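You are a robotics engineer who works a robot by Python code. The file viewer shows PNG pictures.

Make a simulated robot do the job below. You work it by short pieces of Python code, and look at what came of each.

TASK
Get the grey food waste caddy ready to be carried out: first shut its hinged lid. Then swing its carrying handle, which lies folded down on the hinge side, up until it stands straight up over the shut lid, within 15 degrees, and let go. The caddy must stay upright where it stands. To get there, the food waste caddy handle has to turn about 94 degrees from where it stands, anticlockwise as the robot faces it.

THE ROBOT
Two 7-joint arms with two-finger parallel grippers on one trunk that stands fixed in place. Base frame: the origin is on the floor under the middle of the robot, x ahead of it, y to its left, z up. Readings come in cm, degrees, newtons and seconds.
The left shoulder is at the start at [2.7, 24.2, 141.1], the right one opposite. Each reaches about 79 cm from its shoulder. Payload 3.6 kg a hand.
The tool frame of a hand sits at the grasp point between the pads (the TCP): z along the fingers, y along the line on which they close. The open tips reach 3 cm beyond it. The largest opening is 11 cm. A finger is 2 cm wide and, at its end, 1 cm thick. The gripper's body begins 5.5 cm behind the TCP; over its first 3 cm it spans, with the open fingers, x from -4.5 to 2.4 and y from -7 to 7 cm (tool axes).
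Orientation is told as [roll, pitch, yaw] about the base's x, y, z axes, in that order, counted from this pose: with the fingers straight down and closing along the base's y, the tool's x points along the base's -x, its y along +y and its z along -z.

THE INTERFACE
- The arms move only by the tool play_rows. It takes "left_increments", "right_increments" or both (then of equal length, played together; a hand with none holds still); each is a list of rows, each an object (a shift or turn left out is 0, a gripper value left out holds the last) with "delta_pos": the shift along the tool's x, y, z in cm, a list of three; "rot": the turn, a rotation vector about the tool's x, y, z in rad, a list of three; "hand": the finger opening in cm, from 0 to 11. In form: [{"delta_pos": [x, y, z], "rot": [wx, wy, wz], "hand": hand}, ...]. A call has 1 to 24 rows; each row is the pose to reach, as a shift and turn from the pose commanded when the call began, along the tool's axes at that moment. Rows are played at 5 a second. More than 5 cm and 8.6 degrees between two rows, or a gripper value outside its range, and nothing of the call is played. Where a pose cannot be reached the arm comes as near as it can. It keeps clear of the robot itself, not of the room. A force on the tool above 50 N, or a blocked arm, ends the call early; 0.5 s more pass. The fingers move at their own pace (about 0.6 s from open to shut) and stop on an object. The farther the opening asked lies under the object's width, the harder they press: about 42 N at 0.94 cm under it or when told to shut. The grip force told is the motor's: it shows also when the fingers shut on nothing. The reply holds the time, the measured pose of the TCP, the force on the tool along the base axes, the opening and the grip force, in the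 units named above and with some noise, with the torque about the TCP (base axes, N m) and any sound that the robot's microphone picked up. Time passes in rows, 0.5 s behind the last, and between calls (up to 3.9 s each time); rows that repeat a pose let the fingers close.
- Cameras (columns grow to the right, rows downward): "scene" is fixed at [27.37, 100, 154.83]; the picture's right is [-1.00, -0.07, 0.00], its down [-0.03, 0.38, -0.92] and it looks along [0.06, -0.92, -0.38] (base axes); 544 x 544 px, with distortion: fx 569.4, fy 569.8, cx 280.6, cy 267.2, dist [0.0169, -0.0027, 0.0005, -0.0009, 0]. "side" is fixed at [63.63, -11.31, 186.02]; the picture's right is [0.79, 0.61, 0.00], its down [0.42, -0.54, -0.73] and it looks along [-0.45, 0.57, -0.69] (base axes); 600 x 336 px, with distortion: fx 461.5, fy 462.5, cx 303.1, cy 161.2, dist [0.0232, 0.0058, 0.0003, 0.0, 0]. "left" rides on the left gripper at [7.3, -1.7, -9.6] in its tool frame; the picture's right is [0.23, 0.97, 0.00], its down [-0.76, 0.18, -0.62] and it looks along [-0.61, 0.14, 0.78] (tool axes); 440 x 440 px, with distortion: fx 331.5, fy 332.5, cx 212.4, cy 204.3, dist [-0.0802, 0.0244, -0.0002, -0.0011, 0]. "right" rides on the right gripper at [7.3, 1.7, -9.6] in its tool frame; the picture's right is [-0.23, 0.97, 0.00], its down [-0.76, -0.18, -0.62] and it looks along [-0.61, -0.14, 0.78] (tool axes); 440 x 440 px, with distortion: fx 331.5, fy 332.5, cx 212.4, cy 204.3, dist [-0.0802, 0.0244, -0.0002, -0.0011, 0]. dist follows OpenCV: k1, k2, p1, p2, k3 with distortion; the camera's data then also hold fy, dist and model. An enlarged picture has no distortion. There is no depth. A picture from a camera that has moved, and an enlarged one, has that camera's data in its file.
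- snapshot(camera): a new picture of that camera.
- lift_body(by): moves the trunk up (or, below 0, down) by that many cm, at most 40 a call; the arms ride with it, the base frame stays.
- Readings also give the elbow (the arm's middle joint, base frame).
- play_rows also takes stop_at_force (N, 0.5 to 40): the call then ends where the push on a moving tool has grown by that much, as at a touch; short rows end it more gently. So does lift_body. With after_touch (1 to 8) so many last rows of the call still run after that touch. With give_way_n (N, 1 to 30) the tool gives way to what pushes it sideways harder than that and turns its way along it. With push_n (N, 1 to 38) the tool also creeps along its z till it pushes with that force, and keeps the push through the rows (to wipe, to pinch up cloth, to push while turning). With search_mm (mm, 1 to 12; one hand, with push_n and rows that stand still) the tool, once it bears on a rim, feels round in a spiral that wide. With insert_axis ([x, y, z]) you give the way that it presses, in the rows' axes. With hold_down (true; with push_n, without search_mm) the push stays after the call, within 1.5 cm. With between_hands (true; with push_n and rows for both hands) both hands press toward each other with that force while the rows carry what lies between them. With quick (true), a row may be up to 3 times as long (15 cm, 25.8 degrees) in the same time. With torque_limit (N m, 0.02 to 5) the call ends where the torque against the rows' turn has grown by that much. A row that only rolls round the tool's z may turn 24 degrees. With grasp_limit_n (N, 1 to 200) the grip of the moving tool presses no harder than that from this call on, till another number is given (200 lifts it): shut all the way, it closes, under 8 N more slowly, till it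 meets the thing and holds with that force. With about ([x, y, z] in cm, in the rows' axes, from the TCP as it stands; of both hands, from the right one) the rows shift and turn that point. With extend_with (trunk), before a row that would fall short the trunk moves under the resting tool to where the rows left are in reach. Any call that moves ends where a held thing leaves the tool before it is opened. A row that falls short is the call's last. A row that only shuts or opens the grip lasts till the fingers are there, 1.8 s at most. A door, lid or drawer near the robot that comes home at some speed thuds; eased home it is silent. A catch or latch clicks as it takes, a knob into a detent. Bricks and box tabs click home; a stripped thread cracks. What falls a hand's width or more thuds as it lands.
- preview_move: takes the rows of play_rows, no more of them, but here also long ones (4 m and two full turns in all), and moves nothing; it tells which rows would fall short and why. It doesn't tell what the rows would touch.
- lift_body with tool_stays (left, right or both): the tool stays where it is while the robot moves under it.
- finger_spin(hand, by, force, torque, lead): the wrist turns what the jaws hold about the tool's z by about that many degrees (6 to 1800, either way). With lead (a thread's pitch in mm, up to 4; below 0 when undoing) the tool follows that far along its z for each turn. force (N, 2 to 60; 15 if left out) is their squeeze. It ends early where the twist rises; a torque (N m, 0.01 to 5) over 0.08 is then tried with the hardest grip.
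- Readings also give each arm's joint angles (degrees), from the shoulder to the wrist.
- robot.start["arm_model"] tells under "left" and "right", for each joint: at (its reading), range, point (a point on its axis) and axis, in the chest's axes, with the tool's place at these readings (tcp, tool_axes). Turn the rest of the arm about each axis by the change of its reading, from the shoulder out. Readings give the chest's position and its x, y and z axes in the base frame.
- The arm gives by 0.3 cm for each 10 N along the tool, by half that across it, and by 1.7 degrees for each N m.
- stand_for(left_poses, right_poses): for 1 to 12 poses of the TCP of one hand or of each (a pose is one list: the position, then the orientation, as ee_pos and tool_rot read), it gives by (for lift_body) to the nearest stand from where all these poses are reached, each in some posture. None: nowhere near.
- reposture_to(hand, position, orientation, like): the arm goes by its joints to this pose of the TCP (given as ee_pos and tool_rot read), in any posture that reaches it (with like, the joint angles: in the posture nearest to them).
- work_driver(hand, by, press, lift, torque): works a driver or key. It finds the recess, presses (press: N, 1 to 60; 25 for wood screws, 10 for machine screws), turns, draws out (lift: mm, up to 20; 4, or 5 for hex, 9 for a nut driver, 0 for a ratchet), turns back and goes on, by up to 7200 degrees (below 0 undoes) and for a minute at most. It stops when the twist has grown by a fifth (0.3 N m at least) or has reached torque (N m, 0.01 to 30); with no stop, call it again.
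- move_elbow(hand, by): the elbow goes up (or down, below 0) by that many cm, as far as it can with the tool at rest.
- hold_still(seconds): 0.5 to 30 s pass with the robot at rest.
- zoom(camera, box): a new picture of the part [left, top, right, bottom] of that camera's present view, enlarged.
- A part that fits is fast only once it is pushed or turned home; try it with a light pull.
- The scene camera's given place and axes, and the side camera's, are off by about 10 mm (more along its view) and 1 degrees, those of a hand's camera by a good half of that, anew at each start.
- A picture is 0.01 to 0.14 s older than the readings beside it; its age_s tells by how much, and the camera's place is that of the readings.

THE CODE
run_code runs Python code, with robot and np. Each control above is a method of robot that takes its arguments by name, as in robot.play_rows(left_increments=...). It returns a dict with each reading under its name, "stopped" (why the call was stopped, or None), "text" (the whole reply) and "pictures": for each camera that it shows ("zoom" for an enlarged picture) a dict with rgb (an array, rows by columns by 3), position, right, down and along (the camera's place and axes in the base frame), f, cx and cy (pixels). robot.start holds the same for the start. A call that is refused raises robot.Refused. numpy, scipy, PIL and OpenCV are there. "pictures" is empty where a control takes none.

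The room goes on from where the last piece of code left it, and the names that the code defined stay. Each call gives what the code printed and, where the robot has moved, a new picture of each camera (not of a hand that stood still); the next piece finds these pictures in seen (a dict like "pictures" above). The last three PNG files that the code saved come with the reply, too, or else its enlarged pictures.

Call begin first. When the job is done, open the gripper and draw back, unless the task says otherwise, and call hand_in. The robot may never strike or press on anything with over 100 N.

Request:
begin()

```text
The code runs in /workdir/runs/start0.
t: 0.0
left_ee_pos: [31.0, 47.84, 150.46]
left_tool_rot: [0.1, -0.1, 0.0]
left_force: [0.2, -0.7, 0.3]
left_torque: [0.0, 0.02, 0.02]
left_gripper_width: 11.03
left_finger_force: 0.0
left_joint angles: [120.8, -9.8, 70.3, 90.3, -0.1, 145.8, 29.7]
left_elbow: [29.25, 21.5, 157.3]
right_ee_pos: [34.76, 3.46, 149.57]
right_tool_rot: [0.0, 0.1, 0.0]
right_force: [-0.7, -0.3, -0.3]
right_torque: [-0.03, -0.03, -0.02]
right_gripper_width: 10.96
right_finger_force: 0.0
right_joint angles: [130.5, 4.1, -88.0, 78.1, -96.9, 126.9, -146.3]
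right_elbow: [26.9, -23.47, 161.02]
trunk travel left (down, up): [-52.5, 23.8]
chest position: [0.8, 0.06, 141.25]
chest axes: [[0.9998, 0.0004, -0.021], [-0.0004, 1.0, -0.0001], [0.021, 0.0001, 0.9998]]
at 0 s; pictures: scene, right, left, side
```

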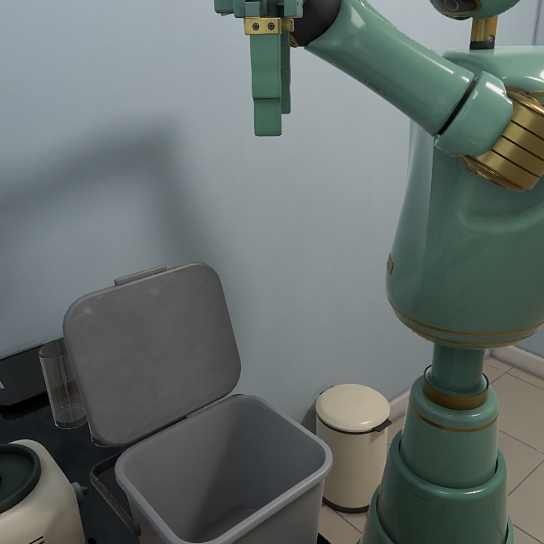

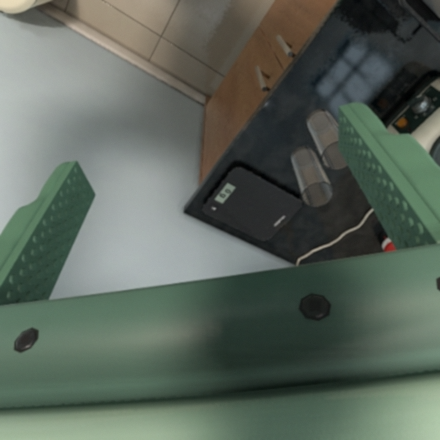

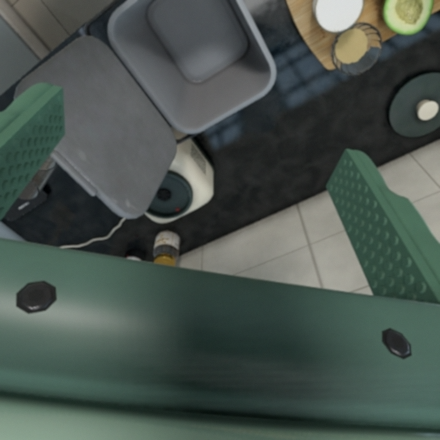

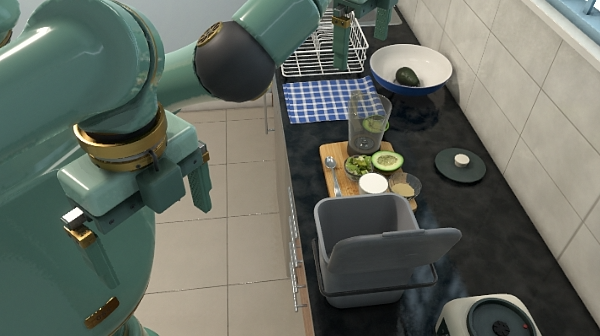

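```python
import json
print({k:v for k,v in robot.start.items() if k not in ('pictures','text')})
for c,p in robot.start['pictures'].items():
    print(c,{k:v for k,v in p.items() if k!='rgb'})
z1=robot.zoom(camera='scene',box=[40,240,344,544])
z2=robot.zoom(camera='side',box=[290,160,480,336])
z3=robot.zoom(camera='left',box=[10,0,290,280])
for z in (z1,z2,z3):
    print({k:v for k,v in z['pictures']['zoom'].items() if k!='rgb'}, z['pictures']['zoom']['rgb'].shape)
```

```text
{'stopped': None, 't': 0.0, 'left_ee_pos': [31.0, 47.84, 150.46], 'left_tool_rot': [0.1, -0.1, 0.0], 'left_force': [0.2, -0.7, 0.3], 'left_torque': [0.0, 0.02, 0.02], 'left_gripper_width': 11.03, 'left_finger_force': 0.0, 'left_joint angles': [120.8, -9.8, 70.3, 90.3, -0.1, 145.8, 29.7], 'left_elbow': [29.25, 21.5, 157.3], 'right_ee_pos': [34.76, 3.46, 149.57], 'right_tool_rot': [0.0, 0.1, 0.0], 'right_force': [-0.7, -0.3, -0.3], 'right_torque': [-0.03, -0.03, -0.02], 'right_gripper_width': 10.96, 'right_finger_force': 0.0, 'right_joint angles': [130.5, 4.1, -88.0, 78.1, -96.9, 126.9, -146.3], 'right_elbow': [26.9, -23.47, 161.02], 'trunk travel left (down, up)': [-52.5, 23.8], 'chest position': [0.8, 0.06, 141.25], 'chest axes': [[0.9998, 0.0004, -0.021], [-0.0004, 1.0, -0.0001], [0.021, 0.0001, 0.9998]], 'arm_model': {'left': {'at': [120.84, -9.83, 70.27, 90.3, -0.14, 145.75, 29.71], 'range': [[-66.0, 170.0], [-23.0, 147.0], [-147.0, 147.0], [2.0, 144.0], [-164.0, 164.0], [-164.0, 164.0], [-172.0, 172.0]], 'point': [[1.94, 17.35, 0.03], [1.94, 24.15, 0.03], [9.86, 22.55, 4.76], [28.23, 21.53, 16.88], [30.33, 29.6, 21.77], [29.56, 47.78, 29.01], [29.67, 47.78, 23.51]], 'axis': [[0.0, -1.0, -0.0001], [-0.5129, -0.0001, 0.8584], [-0.8458, 0.1709, -0.5054], [-0.5323, -0.3327, 0.7784], [0.0396, -0.9283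, -0.3697], [-0.4394, -0.7528, 0.4902], [-0.0214, -0.0009, 0.9998]], 'slides': [False, False, False, False, False, False, False], 'tcp': [29.96, 47.79, 10.01], 'tool_axes': [[-0.9998, -0.0005, -0.0214], [-0.0005, 1.0, 0.0009], [0.0214, 0.0009, -0.9998]]}, 'right': {'at': [130.47, 4.11, -88.01, 78.11, -96.94, 126.93, -146.34], 'range': [[-66.0, 170.0], [-23.0, 147.0], [-147.0, 147.0], [2.0, 144.0], [-164.0, 164.0], [-164.0, 164.0], [-172.0, 172.0]], 'point': [[1.94, -17.39, 0.02], [1.94, -24.19, 0.02], [9.04, -24.86, 6.08], [25.7, -23.52, 20.44], [29.58, -15.47, 24.14], [33.25, 3.34, 28.15], [33.36, 3.35, 22.65]], 'axis': [[0.0, -1.0, -0.0001], [0.6493, 0.0001, -0.7605], [0.7585, -0.0718, 0.6477], [-0.6508, -0.0348, 0.7584], [0.1875, 0.9606, 0.205], [-0.4705, 0.721, -0.5087], [0.0193, 0.001, -0.9998]], 'slides': [False, False, False, False, False, False, False], 'tcp': [33.62, 3.36, 9.15], 'tool_axes': [[-0.9998, -0.0003, -0.0193], [-0.0003, 1.0, 0.0009], [0.0193, 0.001, -0.9998]]}}}
scene {'position': array([ 27.37, 100.  , 154.83]), 'right': array([-0.9979, -0.0651,  0.    ]), 'down': array([-0.0251,  0.3841, -0.923 ]), 'along': array([ 0.0601, -0.921 , -0.3849]), 'f': 569.4, 'cx': 280.6, 'cy': 267.2, 'fy': 569.8, 'dist': array([ 0.0169, -0.0027,  0.0005, -0.0009,  0.    ]), 'model': 'radial', 'age_s': 0.033}
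right {'position': array([ 27.4 ,   5.1 , 159.02]), 'right': array([0.226 , 0.9741, 0.0015]), 'down': array([ 0.763 , -0.178 ,  0.6214]), 'along': array([ 0.6056, -0.1392, -0.7835]), 'f': 331.5, 'cx': 212.4, 'cy': 204.3, 'fy': 332.5, 'dist': array([-0.0802,  0.0244, -0.0002, -0.0011,  0.    ]), 'model': 'radial', 'age_s': 0.05}
left {'position': array([ 23.82,  46.18, 160.13]), 'right': array([-2.281e-01,  9.737e-01,  6.000e-04]), 'down': array([0.7616, 0.178 , 0.623 ]), 'along': array([ 0.6065,  0.1426, -0.7821]), 'f': 331.5, 'cx': 212.4, 'cy': 204.3, 'fy': 332.5, 'dist': array([-0.0802,  0.0244, -0.0002, -0.0011,  0.    ]), 'model': 'radial', 'age_s': 0.043}
side {'position': array([ 63.63, -11.31, 186.02]), 'right': array([0.7896, 0.6136, 0.    ]), 'down': array([ 0.4206, -0.5412, -0.7281]), 'along': array([-0.4468,  0.575 , -0.6854]), 'f': 461.5, 'cx': 303.1, 'cy': 161.2, 'fy': 462.5, 'dist': array([0.0232, 0.0058, 0.0003, 0.    , 0.    ]), 'model': 'radial', 'age_s': 0.023}
{'position': array([ 27.37, 100.  , 154.83]), 'right': array([-0.9979, -0.0651,  0.    ]), 'down': array([-0.0251,  0.3841, -0.923 ]), 'along': array([ 0.0601, -0.921 , -0.3849]), 'f': 1022.1, 'cx': 430.1, 'cy': 49.2, 'age_s': 0.033} (544, 544, 3)
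{'position': array([ 63.63, -11.31, 186.02]), 'right': array([0.7896, 0.6136, 0.    ]), 'down': array([ 0.4206, -0.5412, -0.7281]), 'along': array([-0.4468,  0.575 , -0.6854]), 'f': 875.6, 'cx': 145.1, 'cy': 2.1, 'age_s': 0.023} (332, 600, 3)
{'position': array([ 23.82,  46.18, 160.13]), 'right': array([-2.281e-01,  9.737e-01,  6.000e-04]), 'down': array([0.7616, 0.178 , 0.623 ]), 'along': array([ 0.6065,  0.1426, -0.7821]), 'f': 498.4, 'cx': 319.1, 'cy': 322.2, 'age_s': 0.043} (440, 440, 3)
at 0 s; pictures: 002_zoom.png, 003_zoom.png, 004_zoom.png
```

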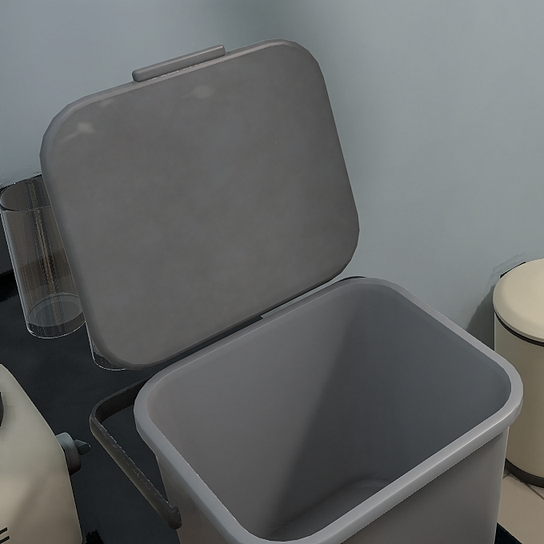

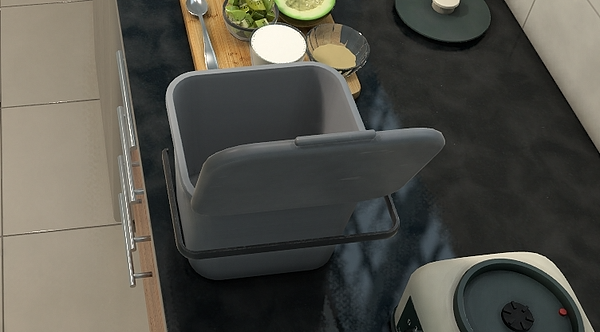

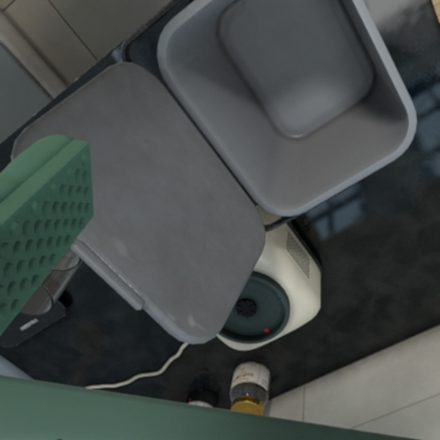

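```python
import cv2
from PIL import Image, ImageDraw
from scipy.spatial.transform import Rotation as Rot
def ray(p,u,v):
    fx=p['f']; fy=p.get('fy',fx)
    if 'dist' in p and p['dist'] is not None:
        K=np.array([[fx,0,p['cx']],[0,fy,p['cy']],[0,0,1]])
        x,y=cv2.undistortPoints(np.array([[[u,v]]],float),K,np.array(p['dist'],float))[0,0]
    else:
        x,y=(u-p['cx'])/fx,(v-p['cy'])/fy
    d=x*np.array(p['right'])+y*np.array(p['down'])+np.array(p['along'])
    return np.array(p['position'],float),d/np.linalg.norm(d)
def proj(p,P):
    P=np.atleast_2d(P)-np.array(p['position'])
    C=np.stack([P@p['right'],P@p['down'],P@p['along']],1)
    fx=p['f']; fy=p.get('fy',fx)
    K=np.array([[fx,0,p['cx']],[0,fy,p['cy']],[0,0,1]])
    d=np.array(p['dist'],float) if 'dist' in p else np.zeros(5)
    return cv2.projectPoints(C.astype(float),np.zeros(3),np.zeros(3),K,d)[0][:,0]
def tri(*obs):
    A=np.zeros((3,3));b=np.zeros(3);rs=[]
    for p,u,v in obs:
        o,d=ray(p,u,v);M=np.eye(3)-np.outer(d,d);A+=M;b+=M@o;rs.append((o,M))
    X=np.linalg.solve(A,b)
    return X.round(2),[round(float(np.linalg.norm(M@(X-o))),2) for o,M in rs]
def onz(p,u,v,z):
    o,d=ray(p,u,v);return (o+d*(z-o[2])/d[2]).round(2)
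S,D,L=[z['pictures']['zoom'] for z in (z1,z2,z3)]
print('tab +x',tri((S,135,75),(D,375,135),(L,140,305)))
print('tab -x',tri((S,223,49),(D,297,141),(L,76,243)))
print('tab +x',tri((S,135,75),(D,375,135)))
print('tab -x',tri((S,223,49),(D,297,141)))
print('handle corner +x',tri((S,95,415),(D,394,232)))
print('rim corner +x +y',tri((S,275,548),(D,335,68),(L,413,142)))
print('rim corner -x +y',tri((S,520,390),(D,172,80)))
print('rim corner +x -y',tri((S,137,402),(L,275,213)))
print('rim corner -x -y',tri((S,365,279),(L,160,45)))
```

```text
tab +x (array([ 51.14,  37.53, 126.62]), [0.58, 0.61, 0.3])
tab -x (array([ 46.25,  32.76, 126.72]), [0.61, 0.59, 0.26])
tab +x (array([ 50.99,  37.85, 126.45]), [0.55, 0.55])
tab -x (array([ 46.13,  33.05, 126.57]), [0.56, 0.56])
handle corner +x (array([ 53.68,  45.74, 104.03]), [0.56, 0.56])
rim corner +x +y (array([ 38.37,  59.41, 108.07]), [0.18, 0.58, 0.43])
rim corner -x +y (array([ 24.28,  45.51, 107.92]), [0.69, 0.69])
rim corner +x -y (array([ 50.57,  47.2 , 106.59]), [0.04, 0.04])
rim corner -x -y (array([ 36.3 ,  33.65, 107.38]), [0.51, 0.51])
at 0 s; pictures: none, as the robot has not moved
```

```python
R0=np.diag([-1.,1,-1])
def R_of(rpy): return Rot.from_euler('xyz',rpy,degrees=True).as_matrix()@R0
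def rpy_of(R): return Rot.from_matrix(R@R0.T).as_euler('xyz',degrees=True)
state={'r':robot.start}
def upd(r):
    state['r']=r; return r
def pose(h='left'):
    r=state['r']; return np.array(r[h+'_ee_pos'],float),R_of(r[h+'_tool_rot'])
def rows_for(poses,h='left',hand=None,base=None):
    p0,Rr=base if base is not None else pose(h); rows=[]
    for i,(p,R) in enumerate(poses):
        row={'delta_pos':(Rr.T@(np.array(p)-p0)).tolist(),'rot':Rot.from_matrix(Rr.T@R).as_rotvec().tolist()}
        if hand is not None: row['hand']=float(hand if np.isscalar(hand) else hand[i])
        rows.append(row)
    return rows
def interp(p0,Ra,p1,Rb,step=3.0,ang=6.0):
    rv=Rot.from_matrix(Ra.T@Rb).as_rotvec()
    n=max(1,int(np.ceil(max(np.linalg.norm(np.array(p1)-p0)/step,np.degrees(np.linalg.norm(rv))/ang))))
    return [(p0+(np.array(p1)-p0)*k/n,Ra@Rot.from_rotvec(rv*k/n).as_matrix()) for k in range(1,n+1)]
def show(r,h='left'):
    print('t',r['t'],'stop',r['stopped'],'pos',r[h+'_ee_pos'],'rot',r[h+'_tool_rot'],'F',r[h+'_force'],'T',r[h+'_torque'],'w',r[h+'_gripper_width'],'gf',r[h+'_finger_force'],'\n   q',r[h+'_joint angles'],'elb',r[h+'_elbow'])
    for l in r['text'].split('\n'):
        if any(s in l.lower() for s in ('sound','click','thud','short','heard','micro')): print('   >>',l)
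def goto(p,R=None,h='left',hand=None,step=3.0,ang=6.0,**kw):
    p0,Ra=pose(h)
    if R is None: R=Ra
    ps=interp(p0,Ra,p,R,step,ang)
    while ps:
        ch,ps=ps[:24],ps[24:]
        r=upd(robot.play_rows(**{h+'_increments':rows_for(ch,h,hand)},**kw)); show(r,h)
        if r['stopped']: break
    return r
def prev(poses,h='left'):
    r=robot.preview_move(**{h+'_increments':rows_for(poses,h)}); print(r['text']); return r
Rv=R_of([0,15,0])
print(Rv)
prev([([28,44,145],Rv)])
```

```text
[[-0.96592583  0.         -0.25881905]
 [ 0.          1.          0.        ]
 [ 0.25881905  0.         -0.96592583]]
every row is in reach
at 0 s; pictures: scene, side
```

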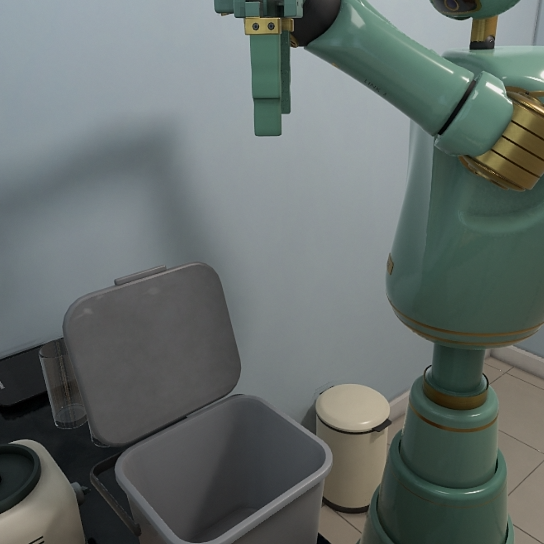

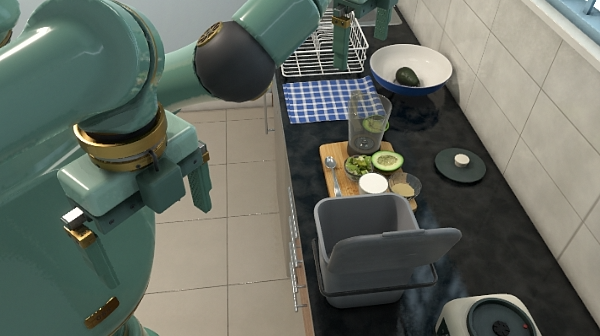

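```python
views={}
r=goto([28,36,140],R_of([0,5,32]))
views['a']=robot.snapshot(camera='left')['pictures']['left']
```

```text
t 2.5 stop None pos [28.03, 36.11, 140.07] rot [0.5, 5.0, 32.1] F [-0.7, -0.3, -0.8] T [0.03, -0.01, 0.0] w 11.03 gf 0.1 
   q [160.5, -24.0, 130.1, 121.3, 6.7, 84.6, 127.3] elb [14.71, 13.53, 168.14]
at 2 s; pictures: scene, left, side
```

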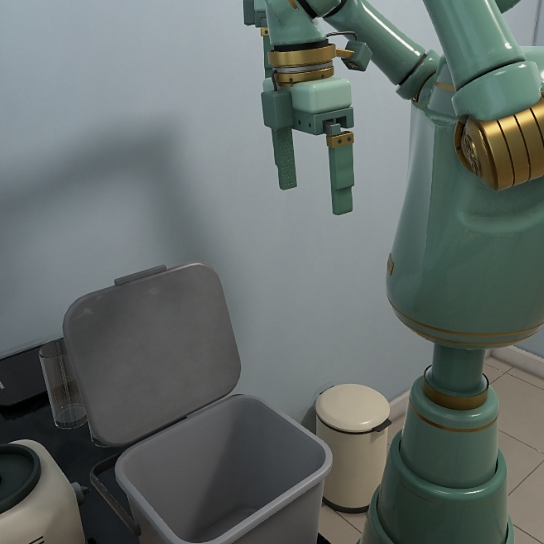

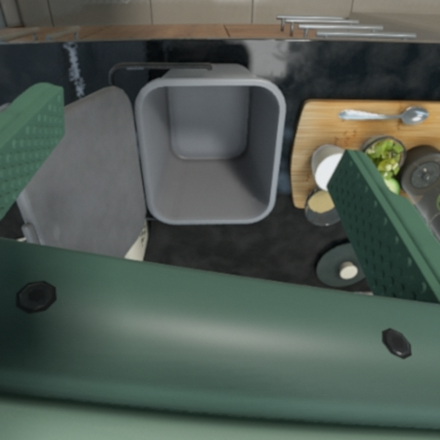

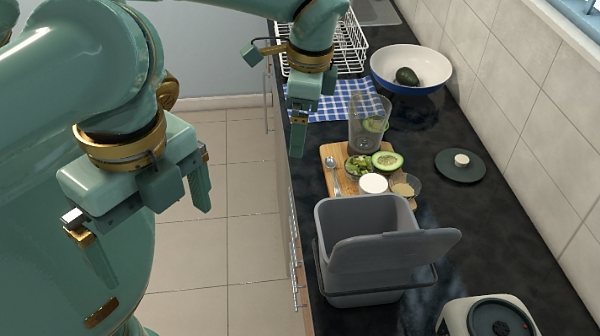

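```python
A1=robot.zoom(camera='left',box=[90,40,300,250])['pictures']['zoom']
A2=robot.zoom(camera='left',box=[100,40,230,170])['pictures']['zoom']
def save(p,name,scale=2,pts=None,lines=None):
    im=Image.fromarray(p['rgb']).resize((p['rgb'].shape[1]*scale,p['rgb'].shape[0]*scale),Image.LANCZOS)
    d=ImageDraw.Draw(im)
    if pts is not None:
        for u,v in proj(p,np.array(pts,float)):
            u=(u+.5)*scale;v=(v+.5)*scale
            d.ellipse([u-2,v-2,u+2,v+2],outline=(255,0,0))
    if lines is not None:
        for ln in lines:
            q=(proj(p,np.array(ln,float))+.5)*scale
            d.line([tuple(x) for x in q],fill=(255,255,0),width=1)
    im.save(name)
save(A1,'A1.png');save(A2,'A2.png')
```

```text
at 2 s; pictures: A1.png, A2.png
```

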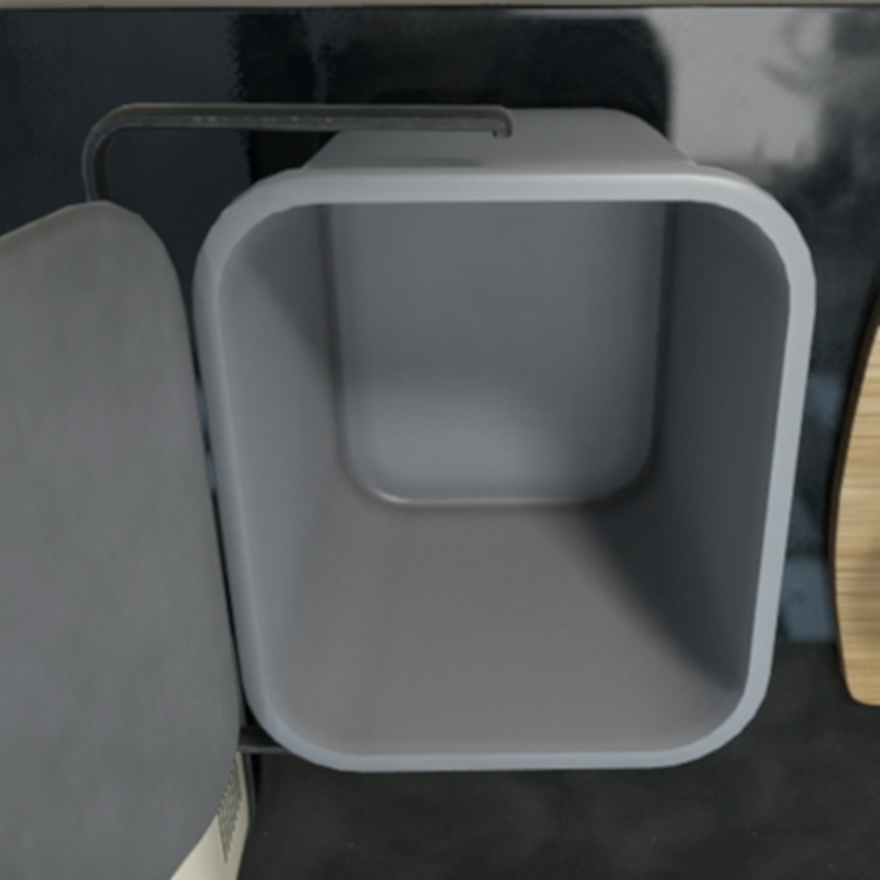

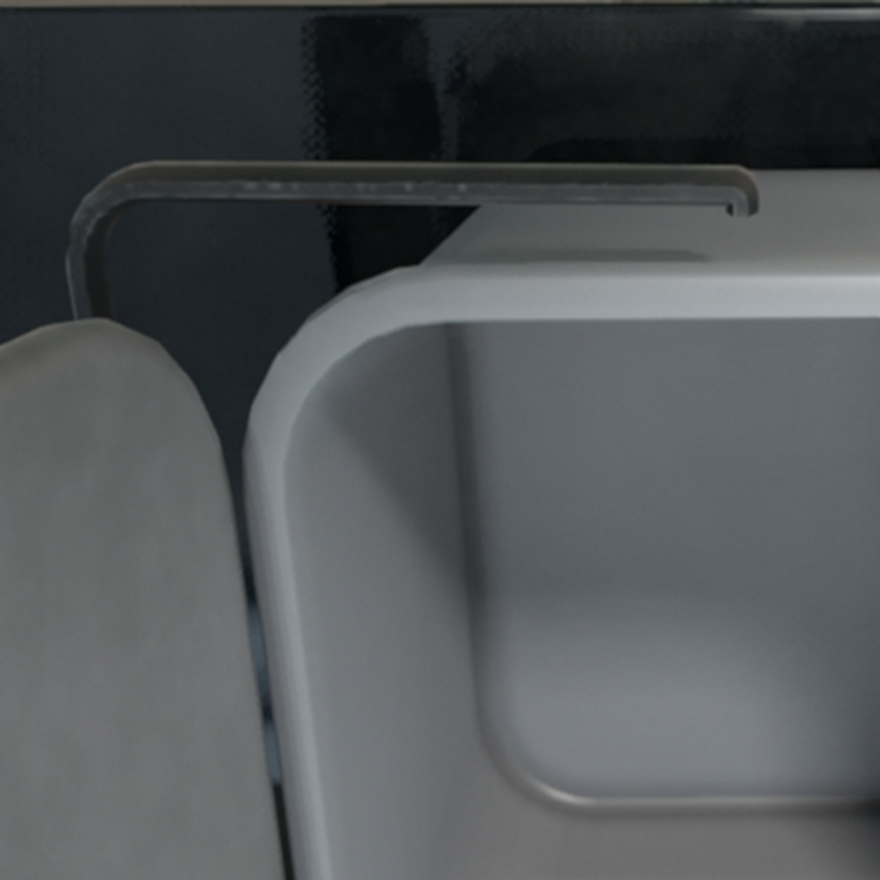

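```python
AM=robot.start['arm_model']['left']
from scipy.optimize import least_squares
def fk(q,chest=None,full=False):
    r=state['r']; C=np.array(r['chest axes']).T; c=np.array(r['chest position'],float) if chest is None else np.array(chest,float)
    R=np.eye(3);t=np.zeros(3);pts=[]
    for i in range(7):
        a=np.array(AM['axis'][i]);a=a/np.linalg.norm(a);p=np.array(AM['point'][i])
        pts.append(c+C@(R@p+t))
        Ri=Rot.from_rotvec(a*np.radians(q[i]-AM['at'][i])).as_matrix()
        t=R@(p-Ri@p)+t; R=R@Ri
    P=c+C@(R@np.array(AM['tcp'])+t); RR=C@R@np.array(AM['tool_axes']).T
    return (P,RR,np.array(pts)) if full else (P,RR)
print(fk(state['r']['left_joint angles'])[0],rpy_of(fk(state['r']['left_joint angles'])[1]),state['r']['chest position'],state['r']['chest axes'])
lo=np.array(AM['range'])[:,0];hi=np.array(AM['range'])[:,1]
def ik(p,R,q0,chest=None,w=0.002):
    def f(q):
        P,RR=fk(q,chest)
        return np.r_[P-p,Rot.from_matrix(RR.T@R).as_rotvec()*30,w*(q-q0)]
    s=least_squares(f,np.clip(q0,lo+3.1,hi-3.1),bounds=(lo+3,hi-3))
    return s.x,np.linalg.norm(s.fun[:6])
U=np.array([1,1,0])/2**.5;V=np.array([1,-1,0])/2**.5;Z=np.array([0,0,1.])
def W(u,v,z): return u*U+v*V+z*Z
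def uvz(P): P=np.array(P,float);return np.array([P@U,P@V,P[2]]).round(2)
def Rzy(z,y):
    z=np.array(z,float);z/=np.linalg.norm(z);y=np.array(y,float);y=y-z*(y@z);y/=np.linalg.norm(y)
    return np.stack([np.cross(y,z),y,z],1)
def sols(p,R,chest=None,n=14):
    out=[];rng=np.random.default_rng(0)
    for k in range(n):
        q,e=ik(p,R,rng.uniform(lo,hi)*0.6+0.4*(lo+hi)/2,chest)
        if e<0.2: out.append(q)
    for q in out: print(q.round(0),'elbow',uvz(fk(q,chest,True)[2][3]))
    return out
_=sols(W(40,0,128),Rzy(W(1,0,-0.6),-V))
for nm,(a,b) in dict(pivot=(745,195),corner=(100,200)).items():
    print(nm,uvz(onz(A2,a/2,b/2,104.5)))
print('pivot',[ (uvz(x[0]),x[1]) for x in [tri((A2,745/2,190/2),(D,166,152))]])
print('corner',[ (uvz(x[0]),x[1]) for x in [tri((A2,105/2,200/2),(D,185,251))]])
```

```text
[ 27.97808153  36.06573152 140.1453754 ] [ 0.30487755  4.96374844 32.14697279] [0.75, 0.03, 141.22] [[0.9998, 0.0, -0.0206], [0.0, 1.0, 0.0], [0.0206, 0.0, 0.9998]]
pivot [ 47.58  -6.22 104.5 ]
corner [ 47.64   6.41 104.5 ]
pivot [(array([ 46.92,  -6.17, 106.62]), [0.15, 0.15])]
corner [(array([ 47.19,   5.96, 105.9 ]), [0.17, 0.17])]
at 2 s; pictures: none, as the robot has not moved
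```

```python
def Rtilt(a):
    # a=0 fingers down; a>0 fingers point toward +V (hand body on the caddy's front side)
    a=np.radians(a); return Rzy(W(0,np.sin(a),-np.cos(a)),W(0,-np.cos(a),-np.sin(a)))
def lidP(th,r=19.5,u=59.3,hv=2.8,hz=107.8):
    t=np.radians(th); return W(u,hv-r*np.cos(t),hz+r*np.sin(t))
q0=np.array(state['r']['left_joint angles'])
for dz in (0,10):
    ch=np.array(state['r']['chest position'])+[0,0,dz]
    print('dz',dz)
    for qs in (q0,np.array([60,30,-30,90,0,90,0.])):
        q=qs.copy()
        for p,a in [(W(59,10,138),0),(lidP(108),-10),(lidP(90),0),(lidP(60),25),(lidP(30),45),(lidP(5),60)]:
            q,e=ik(p,Rtilt(a),q,ch); print(a,q.round(0),round(e,2),uvz(fk(q,ch,True)[2][3]))
        print()
prev([(W(56,8,141),Rtilt(0))])
```

```text
dz 0
0 [134. -17. 131.  80.  16.  94. 155.] 0.0 [ 30.5    6.48 160.7 ]
-10 [121. -20. 131.  83.  22.  80. 161.] 0.0 [ 32.02  10.01 154.52]
0 [130. -13. 133.  96.  31.  71. 148.] 0.0 [ 33.45   6.28 158.87]
25 [142.  15. 134. 107.  42.  62. 118.] 0.0 [ 40.53  -8.08 162.84]
45 [144.  46. 134.  99.  38.  68.  99.] 0.0 [ 45.65 -22.44 156.01]
60 [150.  79. 144.  81.  14.  68. 105.] 0.0 [ 43.81 -34.21 143.44]

0 [ 129.   47. -121.   80. -103.  114. -146.] 0.0 [ 47.45 -16.41 154.29]
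-10 [ 117.   46. -124.   83. -106.  106. -139.] 0.0 [ 49.05 -14.49 150.05]
0 [ 123.   63. -123.   96. -109.  102. -139.] 0.0 [ 48.25 -23.88 148.35]
25 [ 126.   97. -120.  107. -104.   89. -151.] 0.0 [ 41.09 -37.35 139.4 ]
45 [ 127.  116. -128.  104.  -90.   73. -169.] 2.09 [ 33.7  -41.64 133.06]
60 [ 137.  127. -141.  103.  -90.   64. -169.] 8.61 [ 29.91 -40.98 127.15]

dz 10
0 [126. -18. 134.  87.  29.  78. 156.] 0.0 [ 31.88   8.59 167.03]
-10 [110. -19. 133.  82.  33.  68. 164.] 0.0 [ 33.99  11.17 159.09]
0 [119. -10. 138.  96.  44.  58. 147.] 0.0 [ 36.7   7.4 163.8]
25 [129.  23. 142. 105.  56.  53. 109.] 0.0 [ 45.51  -8.56 166.54]
45 [111.  44. 144.  90.  56.  81.  81.] 0.0 [ 49.93 -16.52 156.07]
60 [ 64.  37. 144.  61.  68. 132.  61.] 0.0 [ 47.58 -15.03 138.35]

0 [ 114.   52. -113.   87. -109.  104. -136.] 0.0 [ 49.44 -17.29 158.35]
-10 [ 101.   47. -117.   82. -112.   97. -132.] 0.0 [ 50.2  -13.9  153.87]
0 [ 103.   65. -115.   96. -113.   90. -132.] 0.0 [ 49.17 -23.39 153.33]
25 [ 103.   93. -118.  105.  -96.   63. -147.] 0.0 [ 41.84 -36.61 150.01]
45 [ 125.  113. -144.  101.  -83.   54. -169.] 4.05 [ 34.58 -41.21 143.31]
60 [ 142.  137. -144.  102. -103.   66. -169.] 12.53 [ 26.29 -39.56 132.89]

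every row is in reach
at 2 s; pictures: scene, side
```

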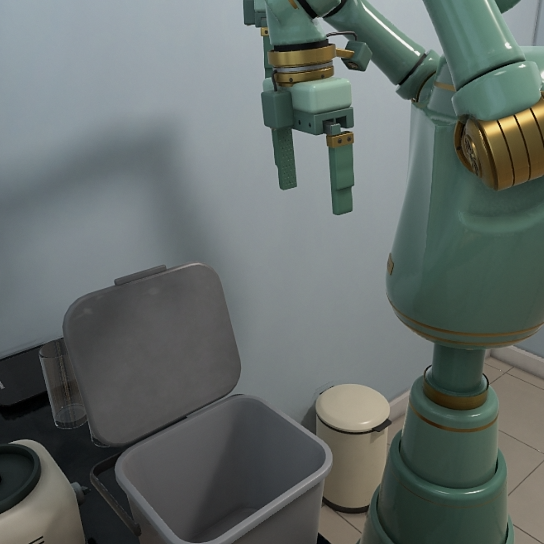

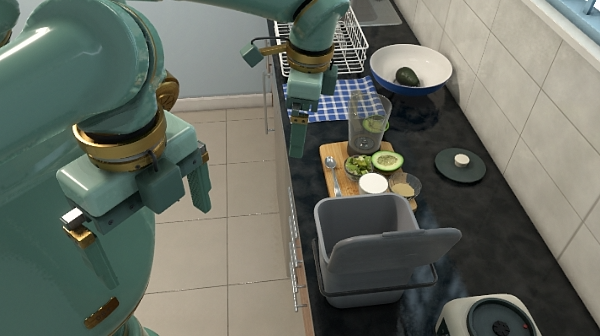

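```python
PR=robot.start['pictures']['right'];PS=robot.start['pictures']['scene'];PD=robot.start['pictures']['side']
print('counter corner',uvz(onz(PR,185,211,88)),uvz(onz(PR,295,264,88)))
print('wall/floor',uvz(onz(PR,203,103,0)),uvz(onz(PR,50,15,0)))
print('counter edge', uvz(onz(A1,100/2,5/2,88)),uvz(onz(D,165,330,88)),uvz(onz(D,118,20,88)))
print('jug top', [(uvz(x[0]),x[1]) for x in [tri((views['a'],345,270),(PD,461,159))]])
r=robot.preview_move(right_increments=rows_for([([33,-12,150],R_of([0,0,0]))],'right'));print(r['text'])
```

```text
counter corner [47.66 69.54 88.  ] [88.42 70.22 88.  ]
wall/floor [52.15 70.86  0.  ] [-24.89  71.25   0.  ]
counter edge [46.15 10.03 88.  ] [45.31  5.42 88.  ] [ 45.14 -46.74  88.  ]
jug top [(array([ 94.38, -38.25,  95.1 ]), [0.11, 0.11])]
every row is in reach
at 2 s; pictures: scene, side
```

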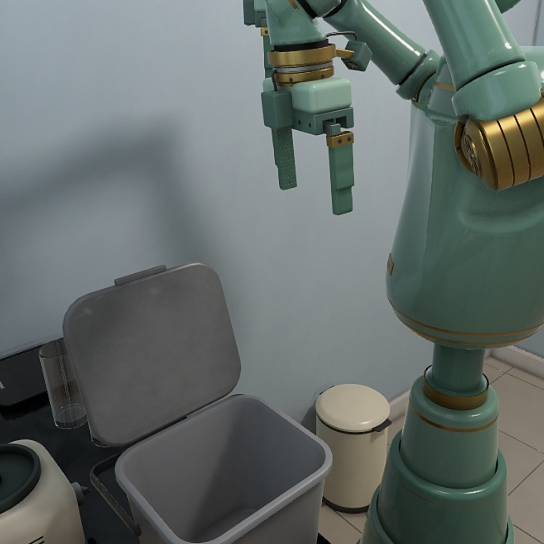

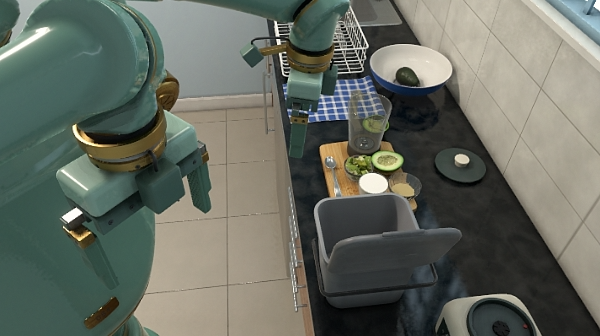

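```python
Rr=R_of([0,-35,70]);pr=np.array([33,-2,128.])
p0,Ra=pose('right')
r=robot.preview_move(right_increments=rows_for(interp(p0,Ra,pr,Rr),'right'));print(r['text'])
if 'every row is in reach' in r['text']:
    goto(pr,Rr,h='right')
```

```text
every row is in reach
t 5.5 stop None pos [32.93, -2.01, 127.82] rot [-0.1, -35.0, 70.3] F [-0.8, 0.3, -0.3] T [0.01, 0.0, 0.01] w 10.96 gf 0.0 
   q [95.7, 38.1, -89.3, 133.6, -120.8, 69.2, -169.0] elb [28.93, -40.99, 143.15]
at 5 s; pictures: scene, right, side
```

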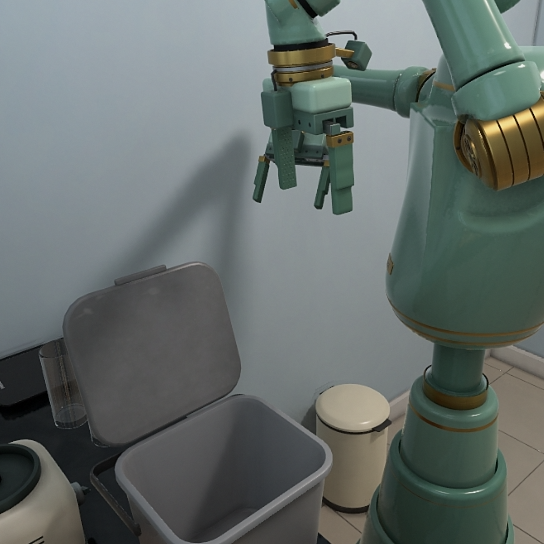

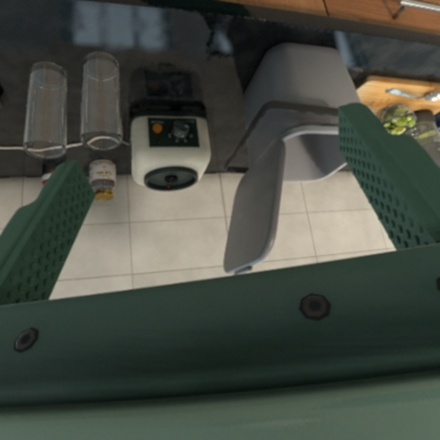

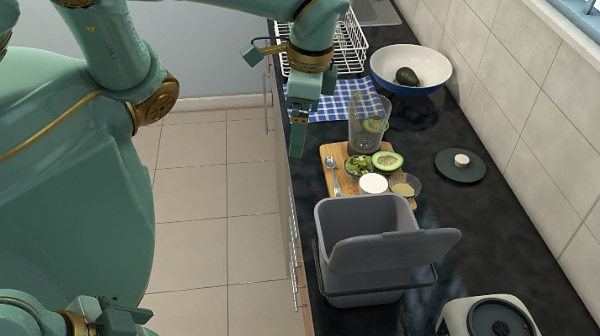

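```python
B0=robot.zoom(camera='right',box=[190,70,400,280])['pictures']['zoom']
Rr=R_of([0,-35,84]);pr=np.array([33,-2,127.])
p0,Ra=pose('right')
r=robot.preview_move(right_increments=rows_for(interp(p0,Ra,pr,Rr),'right'));print(r['text'])
if 'every row is in reach' in r['text']:
    goto(pr,Rr,h='right')
goto(W(56,6,140),Rtilt(0))
B1=robot.zoom(camera='right',box=[130,50,360,280])['pictures']['zoom']
C1=robot.zoom(camera='left',box=[100,0,380,280])['pictures']['zoom']
save(B0,'B0.png');save(B1,'B1.png');save(C1,'C1.png')
```

```text
every row is in reach
t 8.5 stop None pos [32.89, -1.83, 127.32] rot [0.1, -35.0, 83.7] F [-0.3, 0.9, -0.1] T [-0.01, -0.01, -0.01] w 10.96 gf 0.2 
   q [145.9, 11.7, -146.8, 128.6, -151.2, -11.4, -86.7] elb [22.62, -28.73, 164.73]
t 10.2 stop None pos [43.78, 35.37, 140.08] rot [-0.3, 0.1, 45.2] F [0.0, 0.3, -0.6] T [-0.01, 0.0, 0.0] w 11.03 gf 0.1 
   q [141.6, -20.6, 129.2, 91.2, 15.2, 93.5, 148.5] elb [23.31, 15.21, 162.94]
at 10 s; pictures: scene, right, left, side, B0.png, B1.png, C1.png
```

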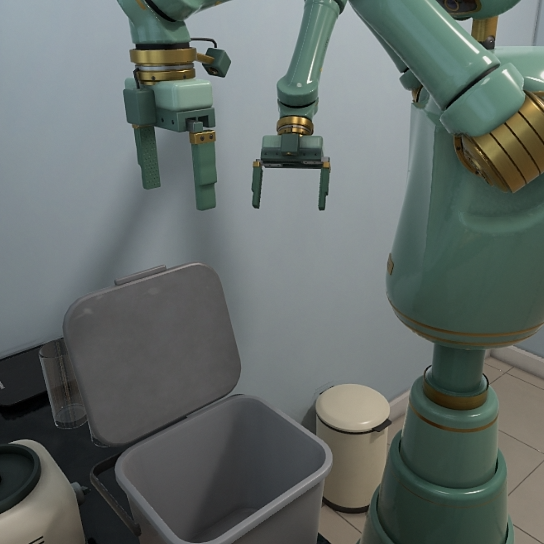

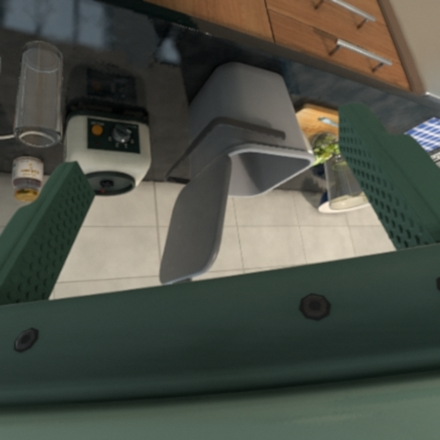

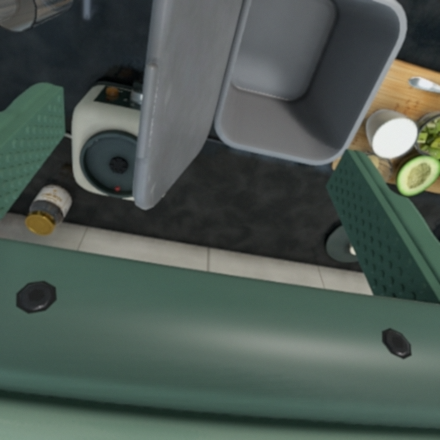

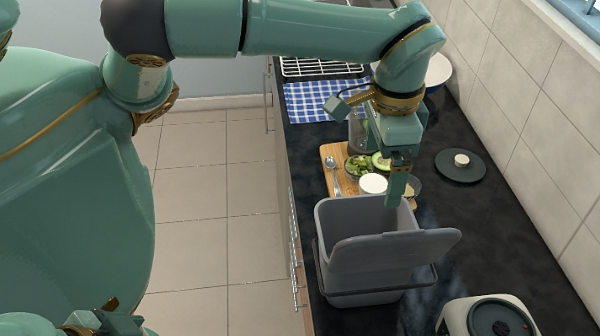

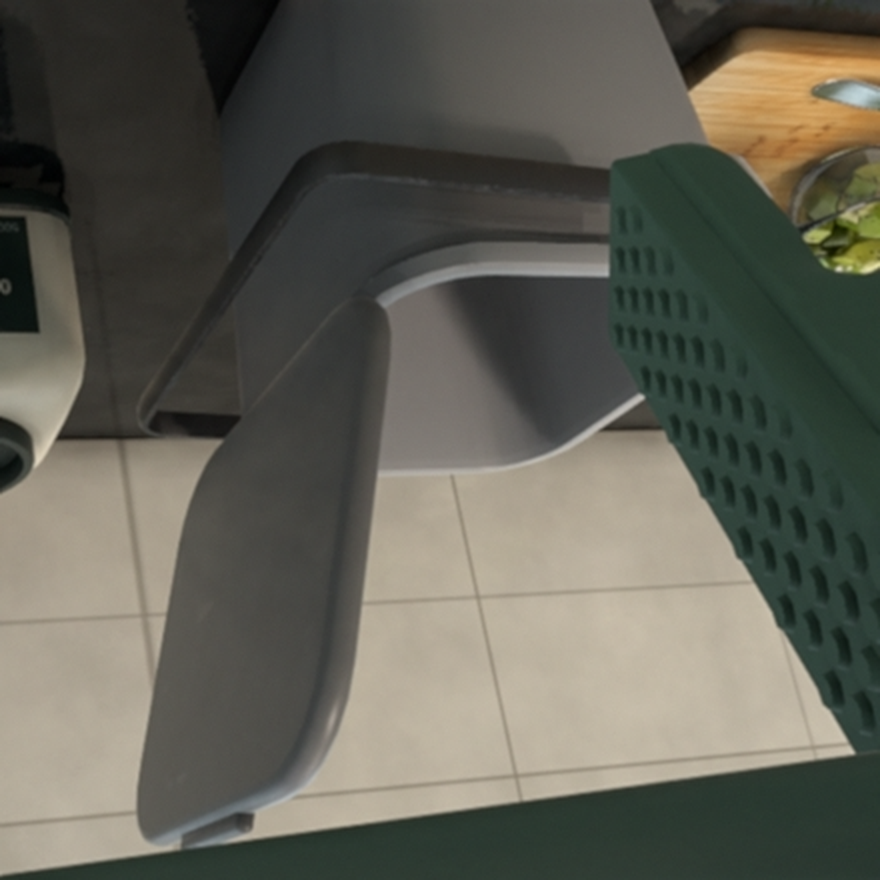

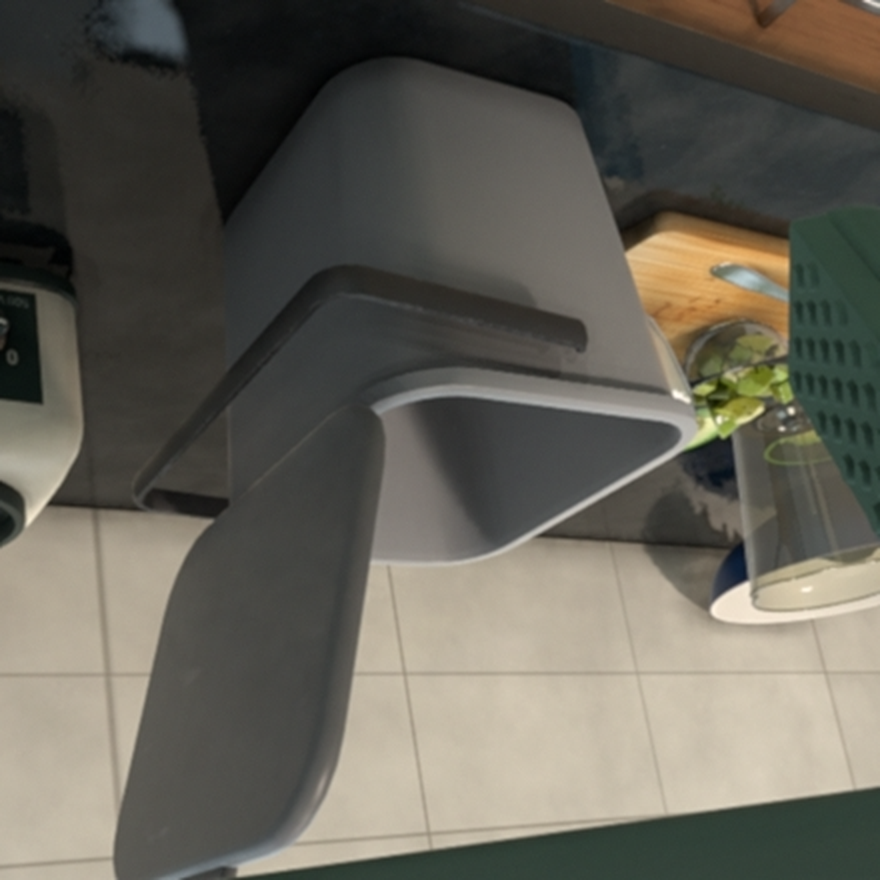

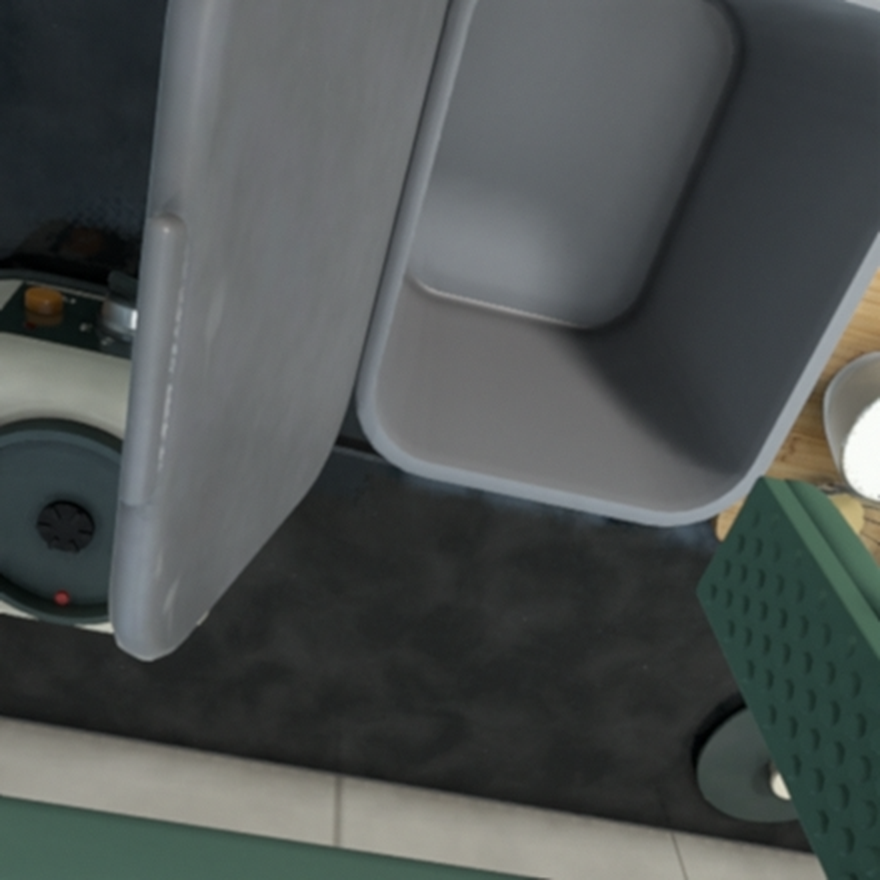

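```python
def T(name,*obs):
    X,e=tri(*obs);print(name,uvz(X),e);return X
h=lambda p,u,v:(p,(u+.5)/2-.5,(v+.5)/2-.5)
T('tab near tip',h(C1,168,228),h(B0,246,828))
T('tab near tip',h(C1,168,228),(L,76,243))
T('tab near tip',h(C1,168,228),(S,223,48),(D,297,139),h(B0,246,828))
T('tab far tip',h(C1,137,500),h(B0,186,848))
T('tab far tip',h(C1,137,500),(S,135,73),(D,375,133),(L,140,306))
T('pivot end',h(A2,752,185),h(B1,585,335))
T('pivot end',h(A2,752,185),h(B1,585,335),(D,166,152))
T('near corner',h(A2,105,195),h(B1,335,280),h(B0,332,160),(D,185,251))
T('near corner',h(A2,105,195),h(B1,335,280),h(B0,332,160))
T('far corner',h(B1,143,497),h(B0,148,418),(D,394,232),(S,97,415))
T('far corner',h(B1,143,497),(L,285,220))
for z in (107,107.5,108,108.5):
    print(z,'A1 rim',[uvz(onz(A1,a/2,b/2,z)).tolist() for a,b in [(500,180),(500,770),(800,450),(215,450)]])
    print(z,'C1 rim',[uvz(onz(C1,a/2,b/2,z)).tolist() for a,b in [(540,502),(835,340),(400,200)]])
    print(z,'B1 rim',[uvz(onz(B1,a/2,b/2,z)).tolist() for a,b in [(550,392),(420,563),(590,503)]])
```

```text
tab near tip [ 55.92  10.11 127.15] [0.06, 0.06]
tab near tip [ 56.    10.1  126.45] [0.12, 0.12]
tab near tip [ 55.92   9.8  126.95] [0.27, 0.63, 0.84, 0.39]
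tab far tip [ 62.95  10.07 127.02] [0.02, 0.02]
tab far tip [ 62.75   9.73 126.85] [0.41, 0.55, 0.76, 0.15]
pivot end [ 47.41  -6.06 105.96] [0.39, 0.39]
pivot end [ 47.12  -6.07 106.27] [0.25, 0.62, 0.41]
near corner [ 47.35   6.26 105.48] [0.21, 0.61, 0.13, 0.55]
near corner [ 47.62   6.34 105.2 ] [0.29, 0.4, 0.13]
far corner [ 70.4    5.9  104.59] [0.58, 0.31, 0.85, 0.58]
far corner [ 72.68   4.15 103.29] [1.26, 1.26]
107 A1 rim [[48.68, -6.05, 107.0], [71.28, -5.98, 107.0], [57.66, -16.36, 107.0], [57.49, 3.69, 107.0]]
107 C1 rim [[70.94, -7.04, 107.0], [60.22, -16.83, 107.0], [59.02, 3.26, 107.0]]
107 B1 rim [[51.18, -6.39, 107.0], [73.76, -13.68, 107.0], [62.78, -18.63, 107.0]]
107.5 A1 rim [[48.58, -6.04, 107.5], [70.91, -5.97, 107.5], [57.44, -16.23, 107.5], [57.27, 3.59, 107.5]]
107.5 C1 rim [[70.68, -6.87, 107.5], [60.08, -16.54, 107.5], [58.9, 3.31, 107.5]]
107.5 B1 rim [[50.36, -5.63, 107.5], [72.47, -12.76, 107.5], [61.72, -17.6, 107.5]]
108 A1 rim [[48.46, -6.03, 108.0], [70.53, -5.96, 108.0], [57.22, -16.09, 108.0], [57.05, 3.48, 108.0]]
108 C1 rim [[70.42, -6.7, 108.0], [59.96, -16.26, 108.0], [58.78, 3.36, 108.0]]
108 B1 rim [[49.55, -4.86, 108.0], [71.18, -11.84, 108.0], [60.67, -16.57, 108.0]]
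108.5 A1 rim [[48.34, -6.02, 108.5], [70.16, -5.95, 108.5], [57.0, -15.97, 108.5], [56.84, 3.38, 108.5]]
108.5 C1 rim [[70.16, -6.53, 108.5], [59.81, -15.97, 108.5], [58.66, 3.41, 108.5]]
108.5 B1 rim [[48.73, -4.09, 108.5], [69.9, -10.92, 108.5], [59.61, -15.56, 108.5]]
at 10 s; pictures: none, as the robot has not moved
```

```python
def tri2(name,*obs):
    A=np.zeros((2,2));b=np.zeros(2);rs=[]
    for p,u,v in obs:
        o,d=ray(p,u,v);o=np.array([o@V,o[2]]);d=np.array([d@V,d[2]]);d/=np.linalg.norm(d)
        M=np.eye(2)-np.outer(d,d);A+=M;b+=M@o;rs.append((o,M))
    X=np.linalg.solve(A,b);print(name,X.round(2),[round(float(np.linalg.norm(M@(X-o))),2) for o,M in rs]);return X
tri2('lid rear edge',h(A1,193,350),h(A1,238,700),h(C1,445,0),h(C1,350,400),(S,200,344),(S,310,289))
tri2('rim rear outer',h(A1,197,340),h(A1,240,650),h(C1,450,0),h(C1,360,380),(S,200,351),(S,310,292))
tri2('rim front outer',h(A1,812,330),h(A1,775,650),h(C1,840,345),h(B1,590,508),(D,250,65))
tri2('handle bar',h(A1,97,190),h(B1,240,385),h(B0,235,285),(D,290,245))
def rrect(u0,u1,v0,v1,z,r=3.5):
    pts=[]
    for cu,cv,a0 in [(u1-r,v1-r,0),(u0+r,v1-r,90),(u0+r,v0+r,180),(u1-r,v0+r,270)]:
        for a in np.radians(np.linspace(a0,a0+90,6)): pts.append(W(cu+r*np.cos(a),cv+r*np.sin(a),z))
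    return pts+pts[:1]
rim=rrect(48.2,70.5,-16.3,3.7,108.3)
hd=[W(47.6,-6.2,106),W(47.6,6.7,105.1),W(71.2,6.7,105.1),W(71.2,-6.2,106)]
save(A1,'A1.png',lines=[rim,hd]);save(B1,'B1.png',lines=[rim,hd]);save(S,'S.png',lines=[rim,hd,[W(55.9,10.1,127.1),W(62.9,10.1,127.1)]])
```

```text
lid rear edge [  3.62 107.84] [0.19, 0.25, 0.06, 0.26, 0.15, 0.02]
rim rear outer [  3.41 107.61] [0.28, 0.19, 0.05, 0.29, 0.27, 0.09]
rim front outer [-15.96 108.66] [0.15, 0.02, 0.18, 0.12, 0.1]
handle bar [  6.64 105.39] [0.06, 0.09, 0.13, 0.25]
at 10 s; pictures: A1.png, B1.png, S.png
```

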